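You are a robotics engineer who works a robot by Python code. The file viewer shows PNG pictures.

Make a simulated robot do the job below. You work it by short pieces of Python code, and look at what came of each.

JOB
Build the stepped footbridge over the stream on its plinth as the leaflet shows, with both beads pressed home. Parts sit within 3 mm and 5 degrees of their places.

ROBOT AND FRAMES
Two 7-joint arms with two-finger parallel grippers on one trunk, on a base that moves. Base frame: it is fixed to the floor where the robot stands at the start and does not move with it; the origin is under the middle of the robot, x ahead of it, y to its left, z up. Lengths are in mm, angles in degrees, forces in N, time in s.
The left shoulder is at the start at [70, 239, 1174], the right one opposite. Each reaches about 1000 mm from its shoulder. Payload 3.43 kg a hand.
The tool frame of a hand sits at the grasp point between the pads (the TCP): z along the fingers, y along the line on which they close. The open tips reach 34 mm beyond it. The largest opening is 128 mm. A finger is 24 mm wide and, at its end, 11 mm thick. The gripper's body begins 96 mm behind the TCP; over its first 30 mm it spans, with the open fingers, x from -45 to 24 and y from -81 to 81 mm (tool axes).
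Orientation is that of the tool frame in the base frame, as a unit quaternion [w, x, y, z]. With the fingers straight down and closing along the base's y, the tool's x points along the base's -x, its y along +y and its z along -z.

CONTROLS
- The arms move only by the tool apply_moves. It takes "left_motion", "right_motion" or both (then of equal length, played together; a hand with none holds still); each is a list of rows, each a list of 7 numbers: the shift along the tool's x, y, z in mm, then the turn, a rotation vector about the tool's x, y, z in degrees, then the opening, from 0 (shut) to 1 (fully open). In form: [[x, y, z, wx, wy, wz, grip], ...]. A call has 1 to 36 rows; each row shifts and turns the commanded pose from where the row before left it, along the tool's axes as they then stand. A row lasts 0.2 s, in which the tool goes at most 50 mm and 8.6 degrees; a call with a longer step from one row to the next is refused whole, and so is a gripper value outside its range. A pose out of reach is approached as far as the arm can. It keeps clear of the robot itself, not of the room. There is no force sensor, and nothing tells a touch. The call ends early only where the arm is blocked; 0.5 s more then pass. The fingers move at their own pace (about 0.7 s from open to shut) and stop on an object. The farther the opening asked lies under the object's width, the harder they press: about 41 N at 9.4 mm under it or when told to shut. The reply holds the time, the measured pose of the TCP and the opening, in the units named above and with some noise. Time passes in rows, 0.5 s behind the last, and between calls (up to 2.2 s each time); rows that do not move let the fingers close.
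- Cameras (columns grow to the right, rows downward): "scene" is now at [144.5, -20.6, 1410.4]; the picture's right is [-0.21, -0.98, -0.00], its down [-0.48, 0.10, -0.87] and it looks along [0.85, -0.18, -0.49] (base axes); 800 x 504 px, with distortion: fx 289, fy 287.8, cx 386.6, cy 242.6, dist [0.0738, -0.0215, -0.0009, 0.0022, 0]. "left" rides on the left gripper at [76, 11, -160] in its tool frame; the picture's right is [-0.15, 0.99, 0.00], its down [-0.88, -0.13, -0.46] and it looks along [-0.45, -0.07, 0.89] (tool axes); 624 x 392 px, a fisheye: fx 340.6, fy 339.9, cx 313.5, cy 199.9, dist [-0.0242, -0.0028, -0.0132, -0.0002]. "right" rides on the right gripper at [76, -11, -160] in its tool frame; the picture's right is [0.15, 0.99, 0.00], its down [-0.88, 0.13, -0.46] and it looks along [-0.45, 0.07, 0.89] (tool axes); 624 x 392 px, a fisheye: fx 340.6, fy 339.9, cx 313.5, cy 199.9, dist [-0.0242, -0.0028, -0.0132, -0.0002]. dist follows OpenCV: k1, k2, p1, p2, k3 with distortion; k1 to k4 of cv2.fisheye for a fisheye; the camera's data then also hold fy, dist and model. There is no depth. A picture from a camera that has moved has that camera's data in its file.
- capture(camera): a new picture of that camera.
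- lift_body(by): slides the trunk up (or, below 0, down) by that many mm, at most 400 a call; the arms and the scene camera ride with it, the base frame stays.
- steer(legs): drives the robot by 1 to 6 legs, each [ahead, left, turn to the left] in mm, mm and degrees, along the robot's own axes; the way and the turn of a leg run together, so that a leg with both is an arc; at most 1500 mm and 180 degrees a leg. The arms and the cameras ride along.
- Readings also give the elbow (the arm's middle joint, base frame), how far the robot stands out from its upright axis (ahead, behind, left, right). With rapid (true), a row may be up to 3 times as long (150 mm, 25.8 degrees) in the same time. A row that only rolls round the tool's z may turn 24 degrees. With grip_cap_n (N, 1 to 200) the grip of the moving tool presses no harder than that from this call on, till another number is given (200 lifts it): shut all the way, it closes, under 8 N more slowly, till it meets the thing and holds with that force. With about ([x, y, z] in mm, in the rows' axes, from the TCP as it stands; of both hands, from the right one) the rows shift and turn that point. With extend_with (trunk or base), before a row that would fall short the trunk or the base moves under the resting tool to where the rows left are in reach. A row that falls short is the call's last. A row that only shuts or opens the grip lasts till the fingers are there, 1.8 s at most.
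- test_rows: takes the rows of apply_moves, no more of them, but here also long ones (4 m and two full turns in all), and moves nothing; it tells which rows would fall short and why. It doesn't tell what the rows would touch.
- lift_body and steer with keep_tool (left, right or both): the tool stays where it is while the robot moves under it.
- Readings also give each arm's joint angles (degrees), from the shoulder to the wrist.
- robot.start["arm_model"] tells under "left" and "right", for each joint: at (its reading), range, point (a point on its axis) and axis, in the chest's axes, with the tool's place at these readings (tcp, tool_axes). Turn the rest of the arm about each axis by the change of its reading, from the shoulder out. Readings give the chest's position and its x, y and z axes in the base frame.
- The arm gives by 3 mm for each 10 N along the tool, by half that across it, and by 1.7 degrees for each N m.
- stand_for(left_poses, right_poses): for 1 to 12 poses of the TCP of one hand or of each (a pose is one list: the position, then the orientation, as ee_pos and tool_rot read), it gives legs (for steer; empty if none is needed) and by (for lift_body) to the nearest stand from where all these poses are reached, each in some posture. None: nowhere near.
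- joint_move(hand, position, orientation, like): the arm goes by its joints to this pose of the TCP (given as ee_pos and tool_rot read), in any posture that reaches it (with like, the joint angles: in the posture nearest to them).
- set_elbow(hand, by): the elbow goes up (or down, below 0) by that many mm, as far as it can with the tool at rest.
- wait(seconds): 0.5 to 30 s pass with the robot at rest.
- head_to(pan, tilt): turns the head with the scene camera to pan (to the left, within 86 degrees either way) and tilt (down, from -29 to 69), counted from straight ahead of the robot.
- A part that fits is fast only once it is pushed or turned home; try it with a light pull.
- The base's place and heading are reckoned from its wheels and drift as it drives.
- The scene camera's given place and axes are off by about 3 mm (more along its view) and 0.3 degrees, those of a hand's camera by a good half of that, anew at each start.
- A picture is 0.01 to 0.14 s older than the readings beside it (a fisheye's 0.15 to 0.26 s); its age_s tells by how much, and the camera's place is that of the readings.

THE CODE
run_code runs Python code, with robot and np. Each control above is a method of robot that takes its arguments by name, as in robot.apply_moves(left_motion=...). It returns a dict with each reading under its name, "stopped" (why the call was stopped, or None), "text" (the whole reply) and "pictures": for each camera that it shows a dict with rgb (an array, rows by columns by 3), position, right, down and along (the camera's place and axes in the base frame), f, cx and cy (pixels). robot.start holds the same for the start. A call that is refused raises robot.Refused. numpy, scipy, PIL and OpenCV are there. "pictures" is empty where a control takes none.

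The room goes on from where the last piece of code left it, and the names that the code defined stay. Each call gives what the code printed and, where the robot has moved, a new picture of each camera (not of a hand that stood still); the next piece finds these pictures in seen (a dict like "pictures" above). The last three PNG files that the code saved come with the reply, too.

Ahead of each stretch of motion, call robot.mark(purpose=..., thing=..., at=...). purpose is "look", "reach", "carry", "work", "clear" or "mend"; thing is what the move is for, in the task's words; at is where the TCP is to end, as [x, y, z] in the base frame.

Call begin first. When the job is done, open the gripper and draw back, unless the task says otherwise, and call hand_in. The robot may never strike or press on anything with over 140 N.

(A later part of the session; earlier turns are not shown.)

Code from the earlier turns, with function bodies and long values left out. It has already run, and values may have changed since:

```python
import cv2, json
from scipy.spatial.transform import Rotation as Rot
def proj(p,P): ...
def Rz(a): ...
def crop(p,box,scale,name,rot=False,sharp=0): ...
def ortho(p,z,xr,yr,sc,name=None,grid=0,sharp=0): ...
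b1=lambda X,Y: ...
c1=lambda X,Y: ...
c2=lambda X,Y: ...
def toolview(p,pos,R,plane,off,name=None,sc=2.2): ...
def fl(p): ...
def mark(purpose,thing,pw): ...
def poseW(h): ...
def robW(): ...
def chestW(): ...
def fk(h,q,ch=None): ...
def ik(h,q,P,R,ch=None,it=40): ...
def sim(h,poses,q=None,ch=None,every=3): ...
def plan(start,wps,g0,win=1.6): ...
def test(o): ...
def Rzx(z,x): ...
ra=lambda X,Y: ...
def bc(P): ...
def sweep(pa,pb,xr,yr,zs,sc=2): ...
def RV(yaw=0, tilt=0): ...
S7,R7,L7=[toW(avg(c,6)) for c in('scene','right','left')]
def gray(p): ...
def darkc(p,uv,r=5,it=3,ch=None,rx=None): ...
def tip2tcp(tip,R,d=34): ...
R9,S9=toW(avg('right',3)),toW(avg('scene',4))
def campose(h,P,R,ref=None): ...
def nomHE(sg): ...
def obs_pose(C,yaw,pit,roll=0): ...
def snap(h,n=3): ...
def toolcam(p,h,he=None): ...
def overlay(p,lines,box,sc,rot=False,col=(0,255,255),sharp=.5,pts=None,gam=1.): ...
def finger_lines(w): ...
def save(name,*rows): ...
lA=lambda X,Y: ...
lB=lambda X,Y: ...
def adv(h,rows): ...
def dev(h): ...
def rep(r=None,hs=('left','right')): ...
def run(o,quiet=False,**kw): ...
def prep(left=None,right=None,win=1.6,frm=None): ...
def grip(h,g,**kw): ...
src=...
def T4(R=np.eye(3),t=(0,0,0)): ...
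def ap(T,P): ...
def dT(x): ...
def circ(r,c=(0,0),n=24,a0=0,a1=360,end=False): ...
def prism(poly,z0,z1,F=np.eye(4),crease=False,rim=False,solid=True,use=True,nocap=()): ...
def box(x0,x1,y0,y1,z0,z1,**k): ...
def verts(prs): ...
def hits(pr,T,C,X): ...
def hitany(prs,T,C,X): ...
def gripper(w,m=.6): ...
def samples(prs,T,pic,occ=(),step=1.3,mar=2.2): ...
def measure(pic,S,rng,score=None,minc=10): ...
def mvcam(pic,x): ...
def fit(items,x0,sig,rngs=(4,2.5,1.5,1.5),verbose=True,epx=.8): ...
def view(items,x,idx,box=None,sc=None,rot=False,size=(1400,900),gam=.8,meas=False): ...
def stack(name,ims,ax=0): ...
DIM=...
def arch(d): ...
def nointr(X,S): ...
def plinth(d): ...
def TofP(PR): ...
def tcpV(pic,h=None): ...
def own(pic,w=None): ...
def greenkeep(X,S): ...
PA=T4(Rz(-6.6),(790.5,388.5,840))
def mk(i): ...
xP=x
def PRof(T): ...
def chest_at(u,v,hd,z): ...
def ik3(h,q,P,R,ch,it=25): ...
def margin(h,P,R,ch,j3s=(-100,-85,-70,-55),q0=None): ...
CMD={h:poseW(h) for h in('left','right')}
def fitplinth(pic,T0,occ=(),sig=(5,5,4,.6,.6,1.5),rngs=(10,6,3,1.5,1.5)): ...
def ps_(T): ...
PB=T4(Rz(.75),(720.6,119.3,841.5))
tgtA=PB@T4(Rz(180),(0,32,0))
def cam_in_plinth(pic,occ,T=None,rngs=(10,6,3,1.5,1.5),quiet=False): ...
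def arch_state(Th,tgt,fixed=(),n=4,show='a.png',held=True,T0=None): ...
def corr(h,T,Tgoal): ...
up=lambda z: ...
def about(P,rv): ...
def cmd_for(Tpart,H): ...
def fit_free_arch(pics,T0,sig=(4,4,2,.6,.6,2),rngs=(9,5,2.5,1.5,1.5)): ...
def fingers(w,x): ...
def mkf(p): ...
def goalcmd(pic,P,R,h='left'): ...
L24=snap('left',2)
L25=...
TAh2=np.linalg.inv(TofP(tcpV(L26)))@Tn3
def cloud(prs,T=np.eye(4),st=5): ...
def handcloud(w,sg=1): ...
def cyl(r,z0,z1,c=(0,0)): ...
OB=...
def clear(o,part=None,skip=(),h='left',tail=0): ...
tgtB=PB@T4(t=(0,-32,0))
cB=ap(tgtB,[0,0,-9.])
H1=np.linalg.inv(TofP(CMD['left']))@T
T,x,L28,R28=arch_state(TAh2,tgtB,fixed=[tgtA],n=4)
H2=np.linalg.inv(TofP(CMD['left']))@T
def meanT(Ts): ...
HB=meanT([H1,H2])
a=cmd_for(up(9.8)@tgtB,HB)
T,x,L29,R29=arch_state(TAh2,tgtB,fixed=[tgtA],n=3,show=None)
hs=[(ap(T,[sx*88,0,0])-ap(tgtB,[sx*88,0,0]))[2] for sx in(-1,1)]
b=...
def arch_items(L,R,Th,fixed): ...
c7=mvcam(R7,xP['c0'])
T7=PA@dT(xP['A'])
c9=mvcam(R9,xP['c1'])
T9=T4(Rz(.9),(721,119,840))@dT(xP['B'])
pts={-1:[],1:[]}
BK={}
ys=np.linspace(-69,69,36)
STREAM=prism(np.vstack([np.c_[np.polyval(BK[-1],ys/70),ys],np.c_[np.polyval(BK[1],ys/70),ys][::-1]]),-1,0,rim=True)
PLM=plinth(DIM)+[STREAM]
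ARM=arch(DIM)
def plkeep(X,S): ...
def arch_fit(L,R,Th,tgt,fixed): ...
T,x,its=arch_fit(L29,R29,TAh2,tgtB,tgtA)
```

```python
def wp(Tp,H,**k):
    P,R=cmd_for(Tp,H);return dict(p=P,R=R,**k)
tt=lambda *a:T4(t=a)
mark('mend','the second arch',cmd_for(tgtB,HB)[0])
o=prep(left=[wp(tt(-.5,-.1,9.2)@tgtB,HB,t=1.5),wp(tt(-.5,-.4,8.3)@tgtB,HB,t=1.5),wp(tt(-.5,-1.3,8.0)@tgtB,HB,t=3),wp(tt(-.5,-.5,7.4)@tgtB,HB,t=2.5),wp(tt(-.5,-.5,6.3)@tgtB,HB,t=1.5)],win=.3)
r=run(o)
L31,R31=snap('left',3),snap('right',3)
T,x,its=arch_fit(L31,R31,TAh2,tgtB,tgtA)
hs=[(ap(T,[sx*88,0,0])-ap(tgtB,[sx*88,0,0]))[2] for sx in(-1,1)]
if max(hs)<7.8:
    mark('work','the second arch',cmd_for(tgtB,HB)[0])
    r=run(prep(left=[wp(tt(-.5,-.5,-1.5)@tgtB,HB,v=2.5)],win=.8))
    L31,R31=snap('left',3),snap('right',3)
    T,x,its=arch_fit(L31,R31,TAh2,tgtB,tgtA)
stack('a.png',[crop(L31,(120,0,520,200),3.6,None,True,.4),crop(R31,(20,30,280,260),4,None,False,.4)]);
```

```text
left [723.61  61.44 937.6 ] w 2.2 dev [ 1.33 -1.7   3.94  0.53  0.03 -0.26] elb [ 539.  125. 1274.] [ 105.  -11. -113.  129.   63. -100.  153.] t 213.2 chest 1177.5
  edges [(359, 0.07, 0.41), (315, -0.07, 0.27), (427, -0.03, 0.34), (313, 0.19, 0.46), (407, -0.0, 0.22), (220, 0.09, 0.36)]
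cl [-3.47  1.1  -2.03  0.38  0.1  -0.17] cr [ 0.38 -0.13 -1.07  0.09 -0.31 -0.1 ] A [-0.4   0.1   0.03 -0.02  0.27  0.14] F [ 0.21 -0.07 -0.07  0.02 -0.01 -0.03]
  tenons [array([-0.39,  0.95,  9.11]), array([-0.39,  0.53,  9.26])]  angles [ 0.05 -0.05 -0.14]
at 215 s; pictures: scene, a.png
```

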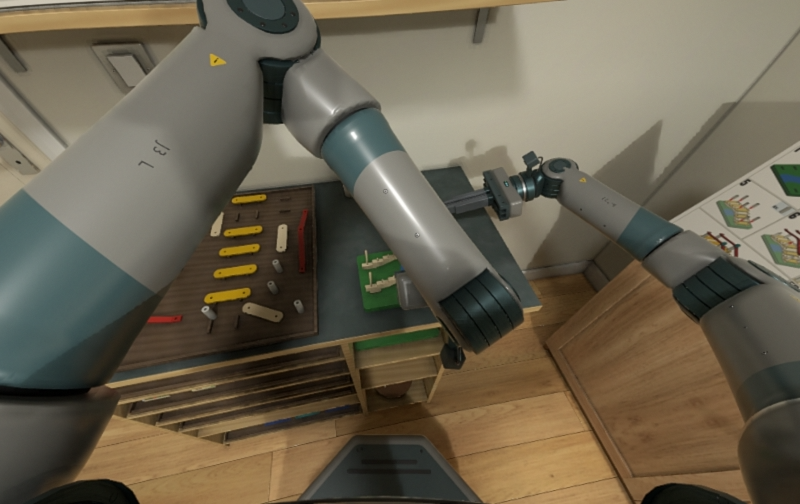

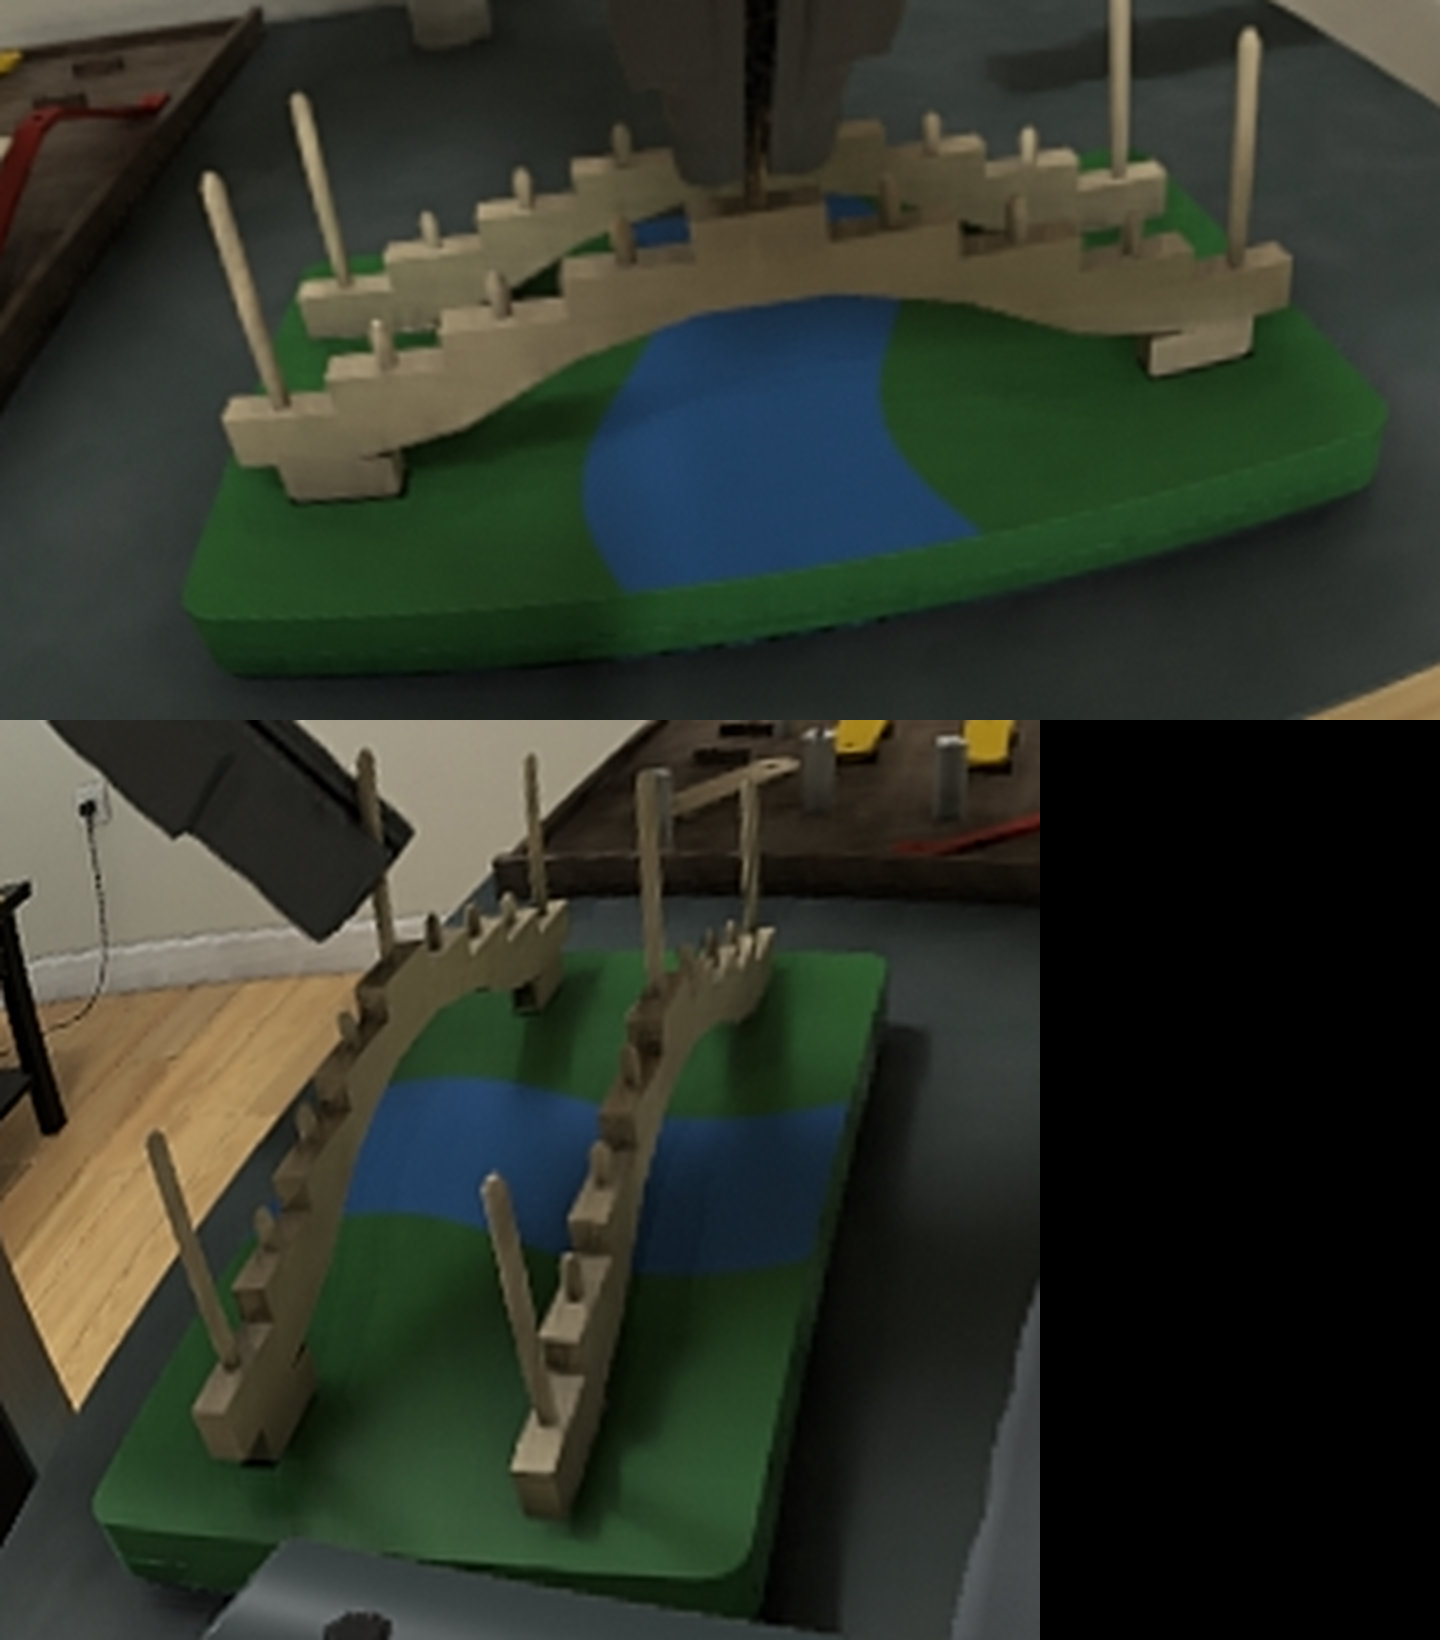

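```python
base=about(cB,[0,0,.1])@tgtB
r=run(prep(left=[wp(tt(-.3,-.6,10.2)@base,HB,t=1.5),wp(tt(-.3,-1.1,10.0)@base,HB,t=1)],win=.3))
L31,R31=snap('left',3),snap('right',3)
T,x,its=arch_fit(L31,R31,TAh2,tgtB,tgtA)
```

```text
left [724.46  60.24 938.1 ] w 2.2 dev [ 1.94 -2.31  0.74  0.08  0.19  0.24] elb [ 540.  122. 1273.] [ 105.  -12. -113.  129.   64. -100.  153.] t 218.8 chest 1178.0
  edges [(340, -0.04, 0.36), (306, -0.06, 0.27), (418, 0.03, 0.31), (318, 0.18, 0.41), (409, -0.01, 0.24), (202, 0.13, 0.36)]
cl [-3.2   1.13 -1.72  0.3  -0.02 -0.17] cr [ 0.37 -0.07 -0.96  0.1  -0.31 -0.04] A [-0.28  0.16  0.02  0.05  0.24  0.22] F [ 0.21 -0.1   0.01  0.01 -0.   -0.03]
  tenons [array([ 0.31, -1.01,  9.54]), array([0.3 , 0.16, 9.59])]  angles [-0.34 -0.02  0.38]
at 221 s; pictures: scene
```

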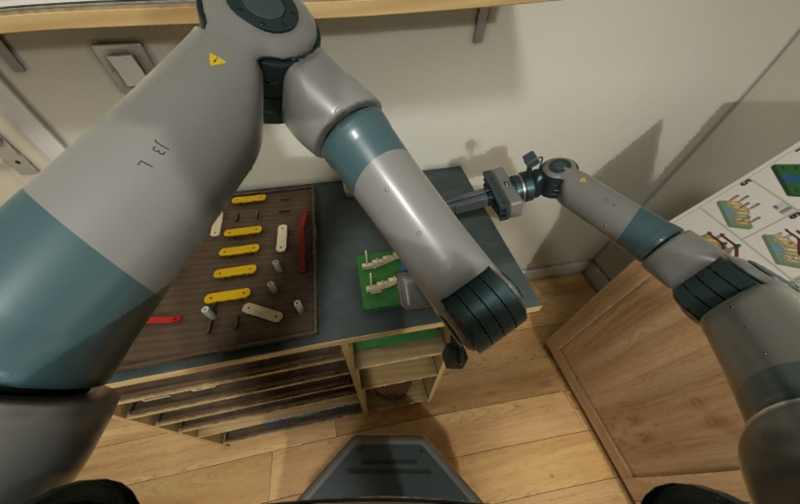

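```python
base=about(cB,[0,.45,-.05])@tgtB;v0=-.7;u0=-.5
seq=[(0,10.0,1),(0,8.8,2),(-1.4,8.2,2),(1.4,7.6,3),(-1.2,7.0,3),(.6,6.4,2),(0,5.8,1)]
o=prep(left=[wp(tt(u0,v0+a,z)@base,HB,t=t) for a,z,t in seq],win=.3)
r=run(o)
L31,R31=snap('left',3),snap('right',3)
T,x,its=arch_fit(L31,R31,TAh2,tgtB,tgtA)
hs=[(ap(T,[sx*88,0,0])-ap(tgtB,[sx*88,0,0]))[2] for sx in(-1,1)]
if max(hs)<7.8:
    mark('work','the second arch',cmd_for(tgtB,HB)[0])
    r=run(prep(left=[wp(tt(u0,v0,-1.3)@tgtB,HB,v=2.5)],win=.8))
    L31,R31=snap('left',3),snap('right',3)
    T,x,its=arch_fit(L31,R31,TAh2,tgtB,tgtA)
stack('a.png',[crop(L31,(120,0,520,200),3.6,None,True,.4),crop(R31,(20,30,280,260),4,None,False,.4)]);
```

```text
left [725.18  62.54 935.2 ] w 2.2 dev [ 2.18 -0.4   2.06 -0.02  0.21 -0.12] elb [ 541.  122. 1271.] [ 105.  -12. -113.  128.   63. -100.  152.] t 226.3 chest 1178.1
  edges [(375, -0.0, 0.32), (308, -0.08, 0.27), (410, 0.01, 0.3), (311, 0.19, 0.41), (452, 0.02, 0.26), (232, 0.15, 0.44)]
cl [-4.47  1.79 -1.49  0.39  0.01 -0.17] cr [ 0.21  0.08 -1.37 -0.02 -0.3  -0.05] A [-0.2   0.16 -0.03  0.11  0.23  0.19] F [ 0.11 -0.22 -0.    0.12  0.03 -0.02]
  tenons [array([-0.16,  0.94,  6.66]), array([-0.16,  0.8 ,  5.24])]  angles [-0.3   0.46 -0.05]
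left [723.53  61.23 928.  ] w 2.2 dev [ 1.26 -1.71  1.94  0.16  0.16 -0.2 ] elb [ 539.  123. 1263.] [ 104.  -12. -114.  129.   62. -100.  153.] t 229.2 chest 1178.2
  edges [(363, -0.04, 0.39), (322, -0.11, 0.32), (408, -0.04, 0.21), (315, 0.19, 0.41), (504, -0.02, 0.27), (243, 0.12, 0.36)]
cl [-4.19  1.81 -2.65  0.13  0.02 -0.13] cr [ 0.2  -0.13 -1.45  0.03 -0.27 -0.07] A [-0.18 -0.01  0.05 -0.06  0.17  0.19] F [ 0.15 -0.09 -0.04  0.03 -0.   -0.03]
  tenons [array([-0.41,  0.48, -0.17]), array([-0.41,  0.35, -0.1 ])]  angles [-0.46 -0.02 -0.04]
at 231 s; pictures: scene, left, a.png
```

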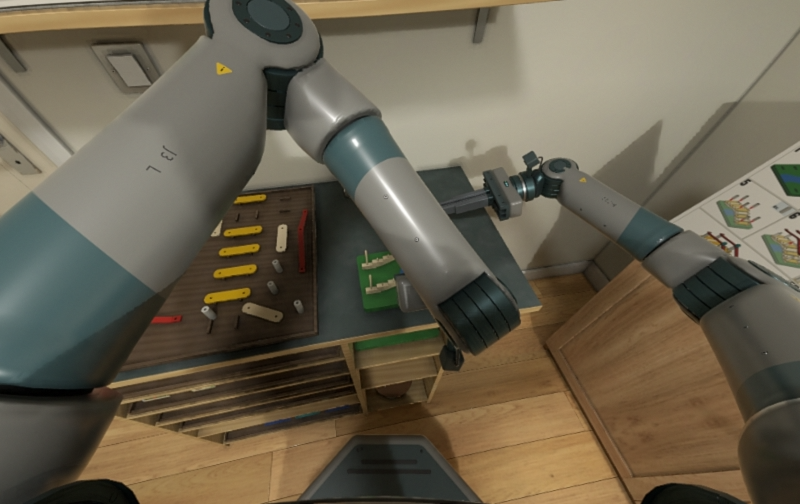

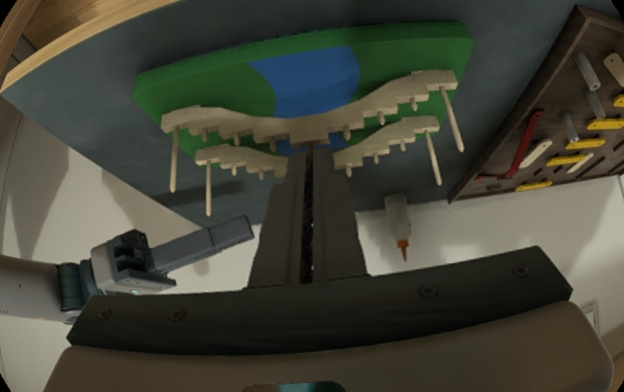

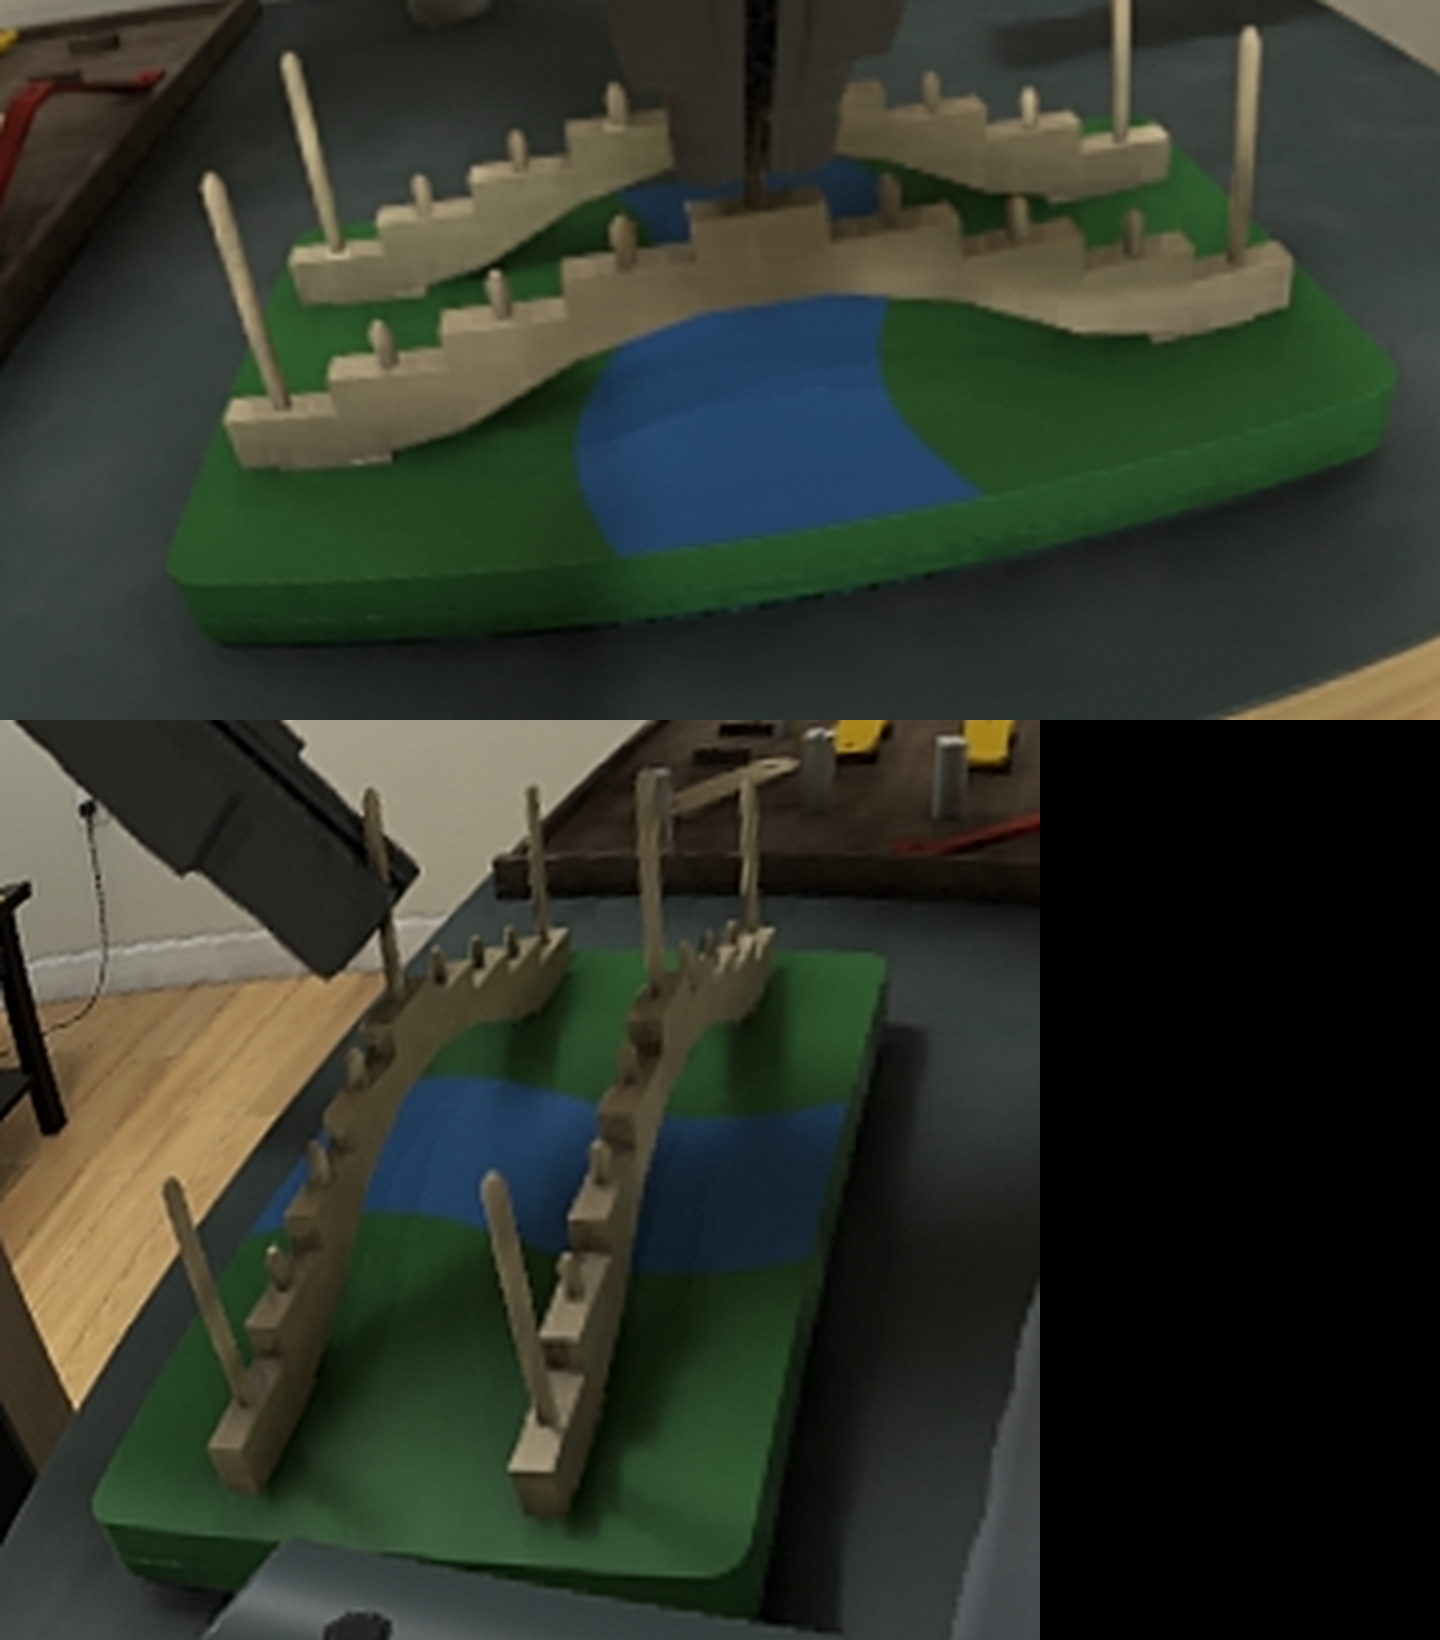

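```python
mark('clear','the second arch',CMD['left'][0])
grip('left',.16)
OB['archF']=cloud(ARM,tgtB,3)
DIM.update(tl=44.,tb=11.,tt=3.,hr=2.3)
def tread(d):
    c=d['tl']-d['tb']
    poly=np.vstack([circ(d['tb'],(c,0),13,-90,90,True),circ(d['tb'],(-c,0),13,90,270,True)])
    return [prism(poly,0,d['tt'])]+[prism(circ(d['hr'],(s_*32,0),12),0,d['tt'],rim=True) for s_ in(-1,1)]
YEL=(1,.7,-.8)
ortho(L25,838,(240,520),(160,460),4,'a.png',20,.5)
Y0={2:(335,195),3:(335,258),4:(335,321)}
its=[];x0=dict(DIM);sg=dict(tl=1,tb=.5,tt=.5,hr=.3)
for k,(u,v) in Y0.items():
    x0['t%d'%k]=np.zeros(6);sg['t%d'%k]=[4,4,1.5,.3,.3,2]
    for j,p_ in enumerate((L24,L25)):
        its.append(lambda x,k=k,u=u,v=v,p_=p_,j=j:(mvcam(p_,x['c%d'%j]),tread(x),T4(Rz(.6),(u,v,835.5))@dT(x['t%d'%k]),[own(p_)],dict(score=(1,.8,0))))
for j in(0,1):x0['c%d'%j]=np.zeros(6);sg['c%d'%j]=[.7,.7,.7,.15,.15,.15]
x=fit(its,x0,sg,rngs=(8,5,3,2,1.5));print({k:np.round(x[k],2) for k in sg})
stack('b.png',[view(its,x,[0,2,4],size=(750,1000)),view(its,x,[1,3,5],size=(750,1000))],1);
```

```text
left [722.48  62.41 927.  ] w 20.1 dev [ 0.2  -0.53  0.94  0.26  0.27 -0.25] elb [ 544.  123. 1264.] [ 104.  -12. -114.  128.   62. -100.  153.] t 232.2 chest 1178.0
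  edges [(177, -0.1, 0.26), (176, 0.05, 0.18), (182, 0.01, 0.16), (177, 0.03, 0.18), (138, 0.02, 0.12), (168, -0.05, 0.16)]
{'tl': np.float64(45.32), 'tb': np.float64(11.2), 'tt': np.float64(0.46), 'hr': np.float64(2.28), 't2': array([-1.23,  1.  ,  1.49,  0.21, -0.02, -0.03]), 't3': array([-1.5 ,  0.47,  1.26,  0.04, -0.08, -0.11]), 't4': array([-2.38, -0.16,  1.67, -0.09, -0.02, -0.11]), 'c0': array([-0.03,  0.14, -0.21, -0.1 ,  0.07, -0.04]), 'c1': array([ 0.18, -0.18, -0.76,  0.02,  0.11,  0.03])}
at 232 s; pictures: scene, left, a.png, b.png
```

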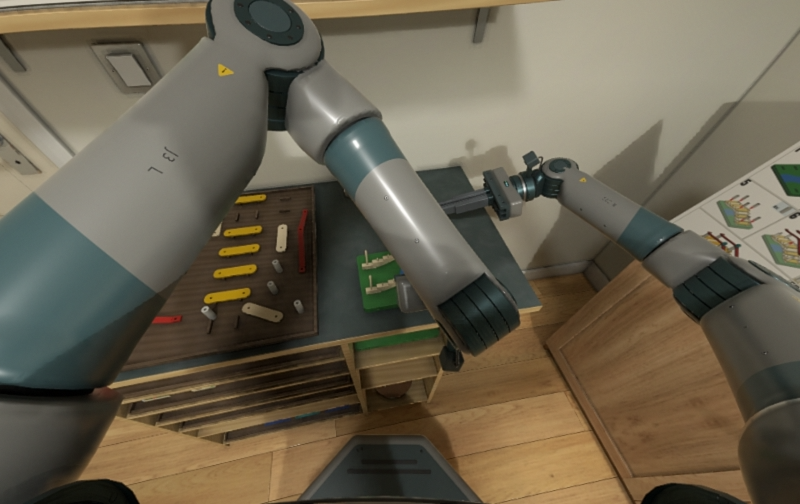

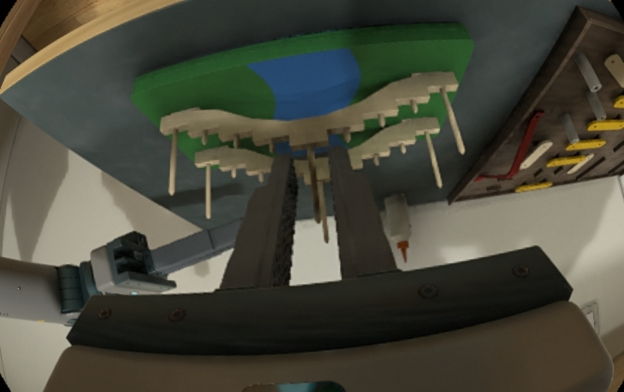

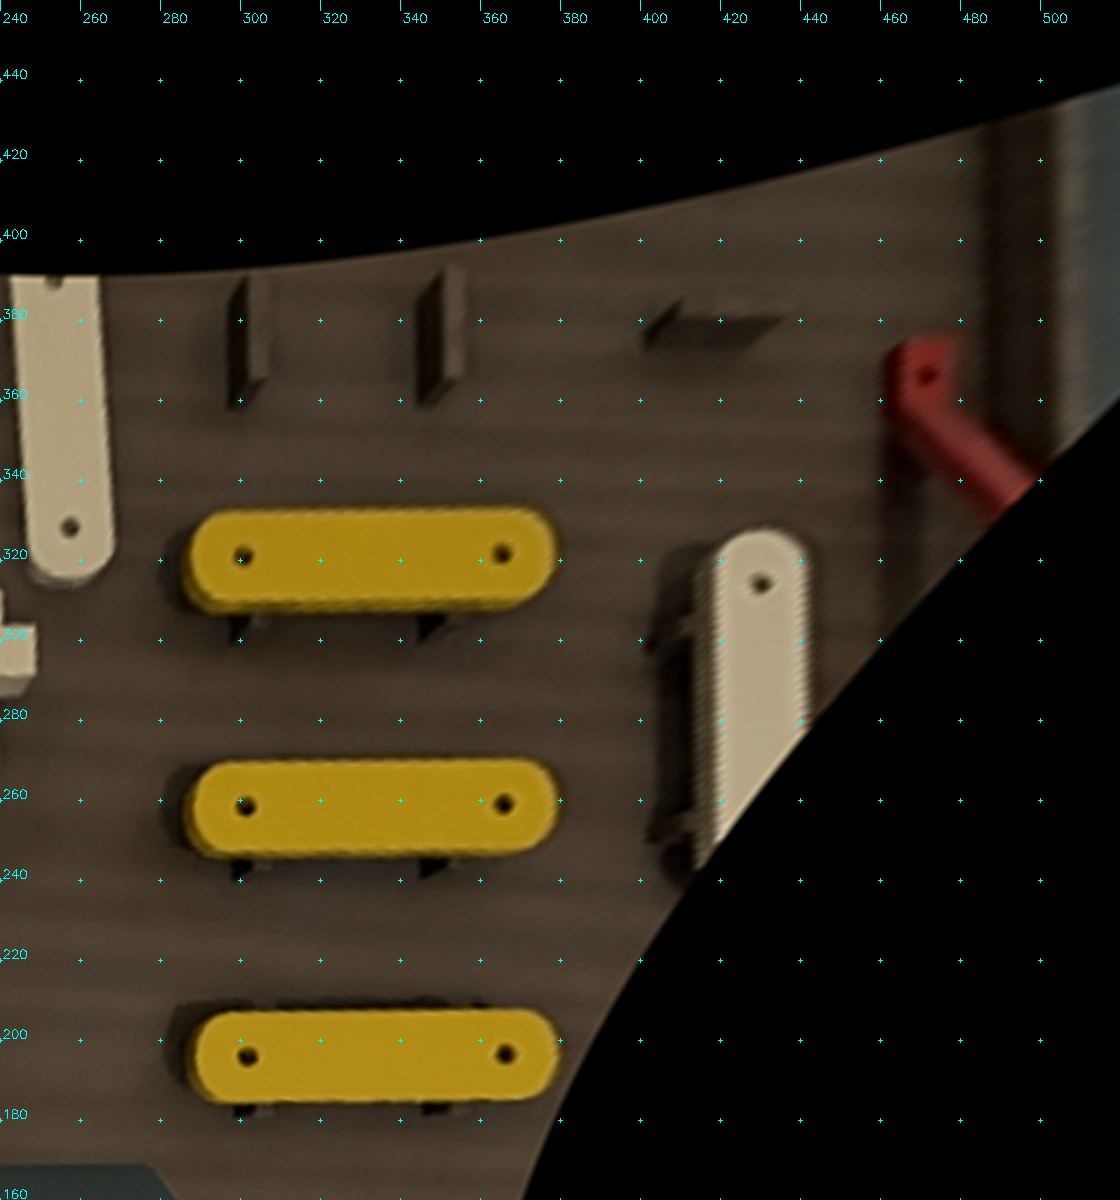

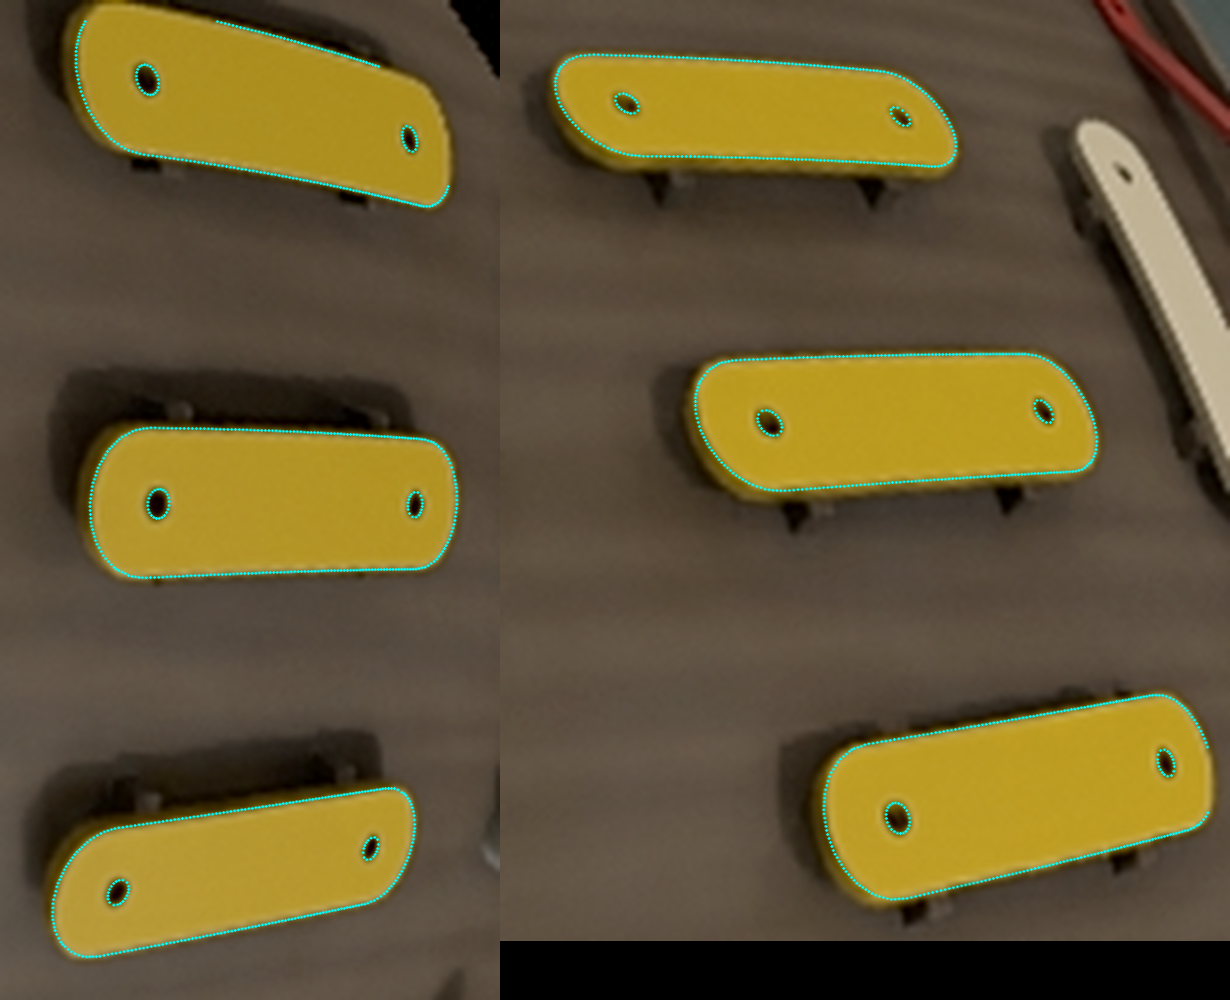

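```python
src=src.replace("E.append((off+n+i,off+n+j,up,-sn[i],2))","E.append((off+n+i,off+n+j,up,sn[i] if p['rim']==2 else -sn[i],2))")
src=src.replace("""        if p['solid']: h|=hits(p,T,C,X)""","""        if not p['solid']: continue
        if 'bs' not in p:
            V=verts([p]);c=(V.min(0)+V.max(0))/2;p['bs']=(c,np.linalg.norm(V-c,axis=1).max())
        c=ap(T,p['bs'][0])-C;k=np.nonzero(~h&(c@c-(dn@c)**2<p['bs'][1]**2))[0]
        if len(k): h[k]=hits(p,T,C,X[k])""").replace("    h=np.zeros(len(X),bool)\n","    h=np.zeros(len(X),bool);dn=X-C;dn=dn/np.linalg.norm(dn,axis=1)[:,None]\n")
keepD=dict(DIM);exec(src);DIM=keepD
_verts=verts;_vc={}
def verts(prs):
    k=id(prs)
    if k in _vc and _vc[k][0] is prs: return _vc[k][1]
    V=_verts(prs)
    if len(_vc)>300:_vc.clear()
    _vc[k]=(prs,V);return V
DIM.update(tl=45.15,tb=11.15,tt=3.,hr=2.28)
def tread(d):
    c=d['tl']-d['tb']
    poly=np.vstack([circ(d['tb'],(c,0),13,-90,90,True),circ(d['tb'],(-c,0),13,90,270,True)])
    return [prism(poly,0,d['tt'],use=False),prism(poly,0,d['tt'],rim=2)]+[prism(circ(d['hr'],(s_*32,0),12),0,d['tt'],rim=True) for s_ in(-1,1)]
TRM=tread(DIM)
SC={'Y':(1,.8,-.3),'C':(1,.6,.6)}
PARTS={'Y1':T4(Rz(.6),(327.5,132,835.5)),'Y2':T4(Rz(.6),(333.7,196,835.5)),'Y3':T4(Rz(.5),(333.5,258.5,835.5)),'Y4':T4(Rz(.5),(332.6,321,835.5)),'Y5':T4(Rz(.5),(331.5,445,835.5))}
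SLV={'S1':(96,45),'S2':(153,45),'S3':(304,94),'S4':(423,130),'S5':(429,186),'S6':(479,74)}
for k,c in SLV.items(): OB[k]=cloud([cyl(6.5,828,861,c)],st=4)
OB['R1']=np.array([[138+a,101+b,864-abs(a)/3] for a in range(-103,104,4) for b in(-6,6)])
OB['R2']=np.array([[481+b,275+a,864-abs(a)/3] for a in range(-103,104,4) for b in(-6,6)])
def fit_part(pic,prs,T0,op,sig=(4,4,2,.5,.5,2.5),rngs=(8,5,2.5,1.5),occ=()):
    its=[lambda x:(pic,prs,T0@dT(x['A']),[own(pic)]+list(occ),op)]
    x=fit(its,dict(A=np.zeros(6)),dict(A=sig),rngs=rngs);return T0@dT(x['A']),its,x
def yawof(T): return np.degrees(np.arctan2(T[1,0],T[0,0]))
def seat(i): return PB@T4(Rz(90),(24*i,0,44-8*abs(i)))
def pintop(i): return 50. if i%4==0 else 8.8
def grasp_tread(T,dyaw,depth): 
    R=RV(yawof(T)+dyaw,0);return tip2tcp(T[:3,3]+[0,0,-depth],R),R
P_,R_=grasp_tread(PARTS['Y2'],-90,4)
p,R=CMD['left']
o=prep(left=[dict(p=p-R[:,2]*22+[0,0,22],v=20),dict(p=(650,75,1005),R=RV(-12,28),g=.25),dict(p=(440,160,945),R=RV(-70,5)),dict(p=P_+[8,-4,48],R=R_,g=.28),dict(p=P_+[0,0,26],v=16)],win=1.8)
sim('left',o['left'][0],every=4);c=clear(o)
if test(o):
    mark('reach','a yellow tread',P_+[0,0,26]);r=run(o)
    L=snap('left',2);Tt,its,x=fit_part(L,TRM,PARTS['Y2'],dict(score=SC['Y']));print(ps_(Tt),x['sd'],tcpV(L)[0])
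    stack('a.png',[view(its,x,[0],size=(900,800))]);
```

```text
0 [722.  63. 926.] q [ 104.  -11. -114.  128.   62. -100.  152.] e 0.1 elb [ 539.  126. 1263.] wr [ 723. -103. 1094.]
4 [697.  57. 978.] q [ 109.   -3. -107.  134.   68.  -96.  144.] e 0.0 elb [ 483.  136. 1306.] wr [ 688.  -91. 1162.]
8 [592.  98. 988.] q [ 110.   27. -106.  139.   74.  -76.   97.] e 0.0 elb [ 261.  144. 1306.] wr [ 559.   17. 1207.]
12 [488. 140. 959.] q [ 110.   45. -113.  132.   87.  -68.   39.] e 0.0 elb [ 132.   96. 1278.] wr [ 459.  111. 1191.]
16 [363. 185. 920.] q [ 109.   57. -119.  121.   92.  -73.  -14.] e 0.0 elb [  63.   48. 1247.] wr [ 358.  184. 1156.]
19 [334. 196. 892.] q [ 107.   59. -120.  118.   90.  -72.  -22.] e 0.0 elb [  52.   41. 1233.] wr [ 334.  196. 1128.]
  clear {'archF': (7.3, 0, 'hand'), 'S4': (39.1, 15, 'hand'), 'S5': (40.6, 14, 'hand')} zmin 858
19 rows: every row is in reach
left [334.12 195.07 891.1 ] w 35.4 dev [ 0.42 -0.93 -0.4   0.11  0.12  0.33] elb [  50.   39. 1229.] [ 106.   59. -120.  120.   89.  -73.  -21.] t 240.2 chest 1177.2
  edges [(244, 0.02, 0.26)]
[332.76 194.75 836.06  -0.01   0.03   0.48] {'A': array([0.18, 0.05, 0.55, 0.49, 0.41, 0.11])} [335.39 192.54 889.72]
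at 241 s; pictures: scene, left, a.png
```

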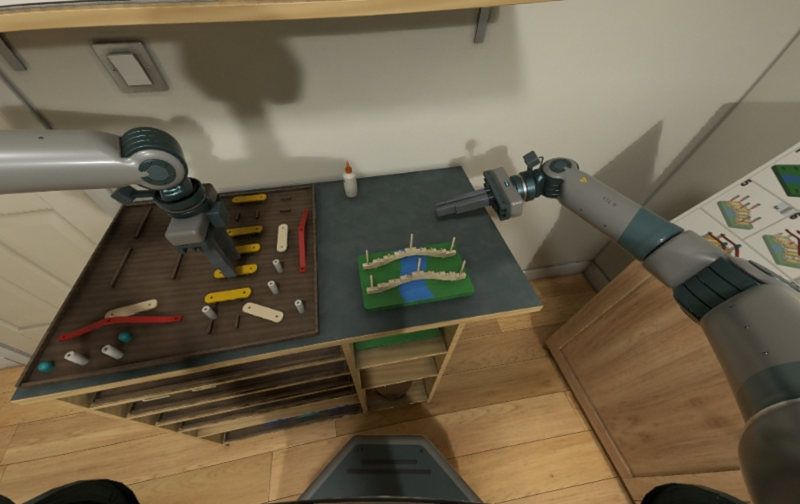

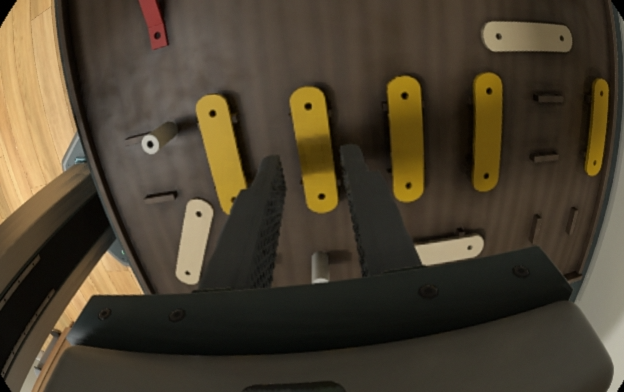

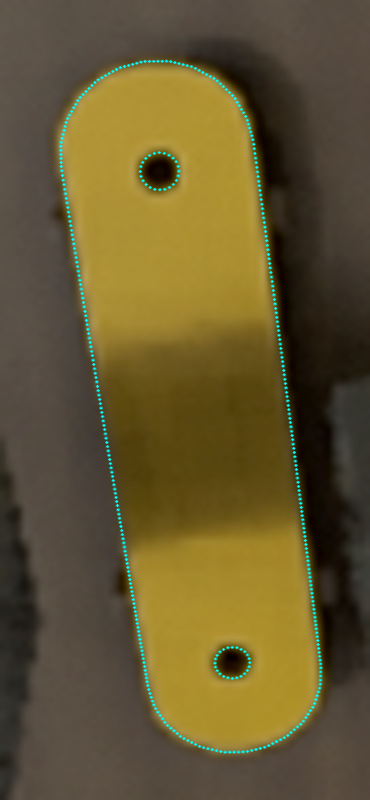

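```python
for k in('Y1','Y3','Y4','Y5'):
    PARTS[k],_,_=fit_part(L,TRM,PARTS[k],dict(score=SC['Y']));print(k,ps_(PARTS[k]))
for k,T0 in(('CB',T4(Rz(-28.5),(401,83,828))),('CC',T4(Rz(92.5),(256,362,828))),('CD',T4(Rz(90),(430,283,835.5)))):
    PARTS[k],_,_=fit_part(L,TRM,T0,dict(score=SC['C']));print(k,ps_(PARTS[k]))
PARTS['CA']=T4(Rz(8.7),(140,139,828))
ortho(L,831,(220,520),(20,300),4,'a.png',20,.5)
def pick(L,Tpart,P,R,prs,op,g_in,thing,**kw):
    g=goalcmd(L,P,R);mark('reach',thing,g[0]);p=CMD['left'][0]
    run(prep(left=[dict(p=np.r_[g[0][:2],p[2]-(p[2]-g[0][2])*.4],R=g[1],v=11,g=g_in),dict(p=g[0],v=9)],win=1),quiet=True)
    grip('left',0,**kw)
    L2_=snap('left',3);Tg,its,x=fit_part(L2_,prs,Tpart,op,sig=(1.5,1.5,1.2,1,.7,1.5),rngs=(5,2.5,1.5))
    Th=np.linalg.inv(TofP(tcpV(L2_)))@Tg;print('held',ps_(np.linalg.inv(Th)),x['sd']['A']);return Th,L2_,its,x
P_,R_=grasp_tread(Tt,-90,4)
Th,Lh,its,x=pick(L,Tt,P_,R_,TRM,dict(score=SC['Y']),.25,'a yellow tread')
TRC=cloud(TRM[:1],st=4)
def carry_tread(i,Th,zh=5):
    tg=seat(i)
    Ph,Rh_=PRof(up(pintop(i)+zh)@tg@np.linalg.inv(Th))
    if Rh_[1,0]>0.5 or Rh_[0,0]>.5: tg=tg@T4(Rz(180));Ph,Rh_=PRof(up(pintop(i)+zh)@tg@np.linalg.inv(Th))
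    return tg,Ph+OFF,Rh_
OFF=np.array([2.,-.5,.5])
tg,Ph,Rh_=carry_tread(0,Th);print(Ph,Rh_)
p,R=CMD['left']
o=prep(left=[dict(p=p+[0,0,25],v=14),dict(p=p+[60,-15,85],R=Rz(18)@R),dict(p=(600,125,990),R=Rz(-8)@Rh_),dict(p=Ph+[-12,0,14],R=Rh_,v=36),dict(p=Ph,v=10)],win=1.8)
sim('left',o['left'][0],every=4);c=clear(o,ap(Th,TRC));test(o)
```

```text
edges [(180, -0.02, 0.2)]
Y1 [327.52 132.71 835.73  -0.    -0.02   0.6 ]
  edges [(227, 0.14, 0.34)]
Y3 [331.94 256.4  836.67   0.27   0.26   0.56]
  edges [(227, -0.01, 0.18)]
Y4 [331.71 318.77 835.7    0.03   0.03   0.52]
  edges [(176, 0.01, 0.13)]
Y5 [330.52 442.77 835.82   0.13  -0.04   0.38]
  edges [(132, 0.0, 0.22)]
CB [399.79  84.06 827.46   0.    -0.08 -27.74]
  edges [(192, -0.05, 0.15)]
CC [258.89 364.62 827.86   0.03  -0.16  93.73]
  edges [(50, 0.01, 0.24)]
CD [428.47 281.06 834.95  -0.01   0.03  90.55]
left [330.39 198.34 868.8 ] w 20.7 dev [-0.71  0.11  0.96 -0.18 -0.1  -0.  ] elb [  50.   40. 1216.] [ 104.   60. -120.  118.   88.  -70.  -23.] t 243.2 chest 1177.2
  edges [(172, 0.03, 0.24)]
held [  -2.27    0.1    31.09 -179.87    0.46 -179.54] [0.21 0.09 0.58 0.95 0.43 0.12]
[722.53 116.53 972.09] [[ 0.02 -1.    0.  ]
 [-1.   -0.02  0.01]
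 [-0.01 -0.   -1.  ]]
0 [331. 198. 868.] q [ 103.   59. -120.  117.   88.  -70.  -23.] e 0.1 elb [  51.   44. 1217.] wr [ 330.  198. 1104.]
4 [366. 190. 928.] q [ 109.   56. -117.  120.   94.  -75.   -8.] e 0.0 elb [  67.   53. 1247.] wr [ 365.  189. 1164.]
8 [469. 161. 967.] q [ 111.   43. -113.  123.   99.  -74.   38.] e 0.0 elb [ 146.  102. 1287.] wr [ 468.  161. 1203.]
12 [571. 133. 985.] q [ 113.   28. -111.  120.  103.  -72.   80.] e 0.0 elb [ 246.  134. 1319.] wr [ 570.  132. 1221.]
16 [698. 118. 986.] q [ 112.   10. -109.  108.  107.  -70.  101.] e 0.0 elb [ 378.  146. 1327.] wr [ 697.  116. 1222.]
19 [723. 117. 972.] q [ 111.    7. -109.  105.  106.  -69.  103.] e 0.0 elb [ 404.  147. 1318.] wr [ 722.  115. 1208.]
  clear {'archB': (9.7, 18, 'part'), 'archF': (10.2, 18, 'part'), 'S5': (32.6, 3, 'part')} zmin 835
19 rows: every row is in reach
at 245 s; pictures: scene, left, a.png
```

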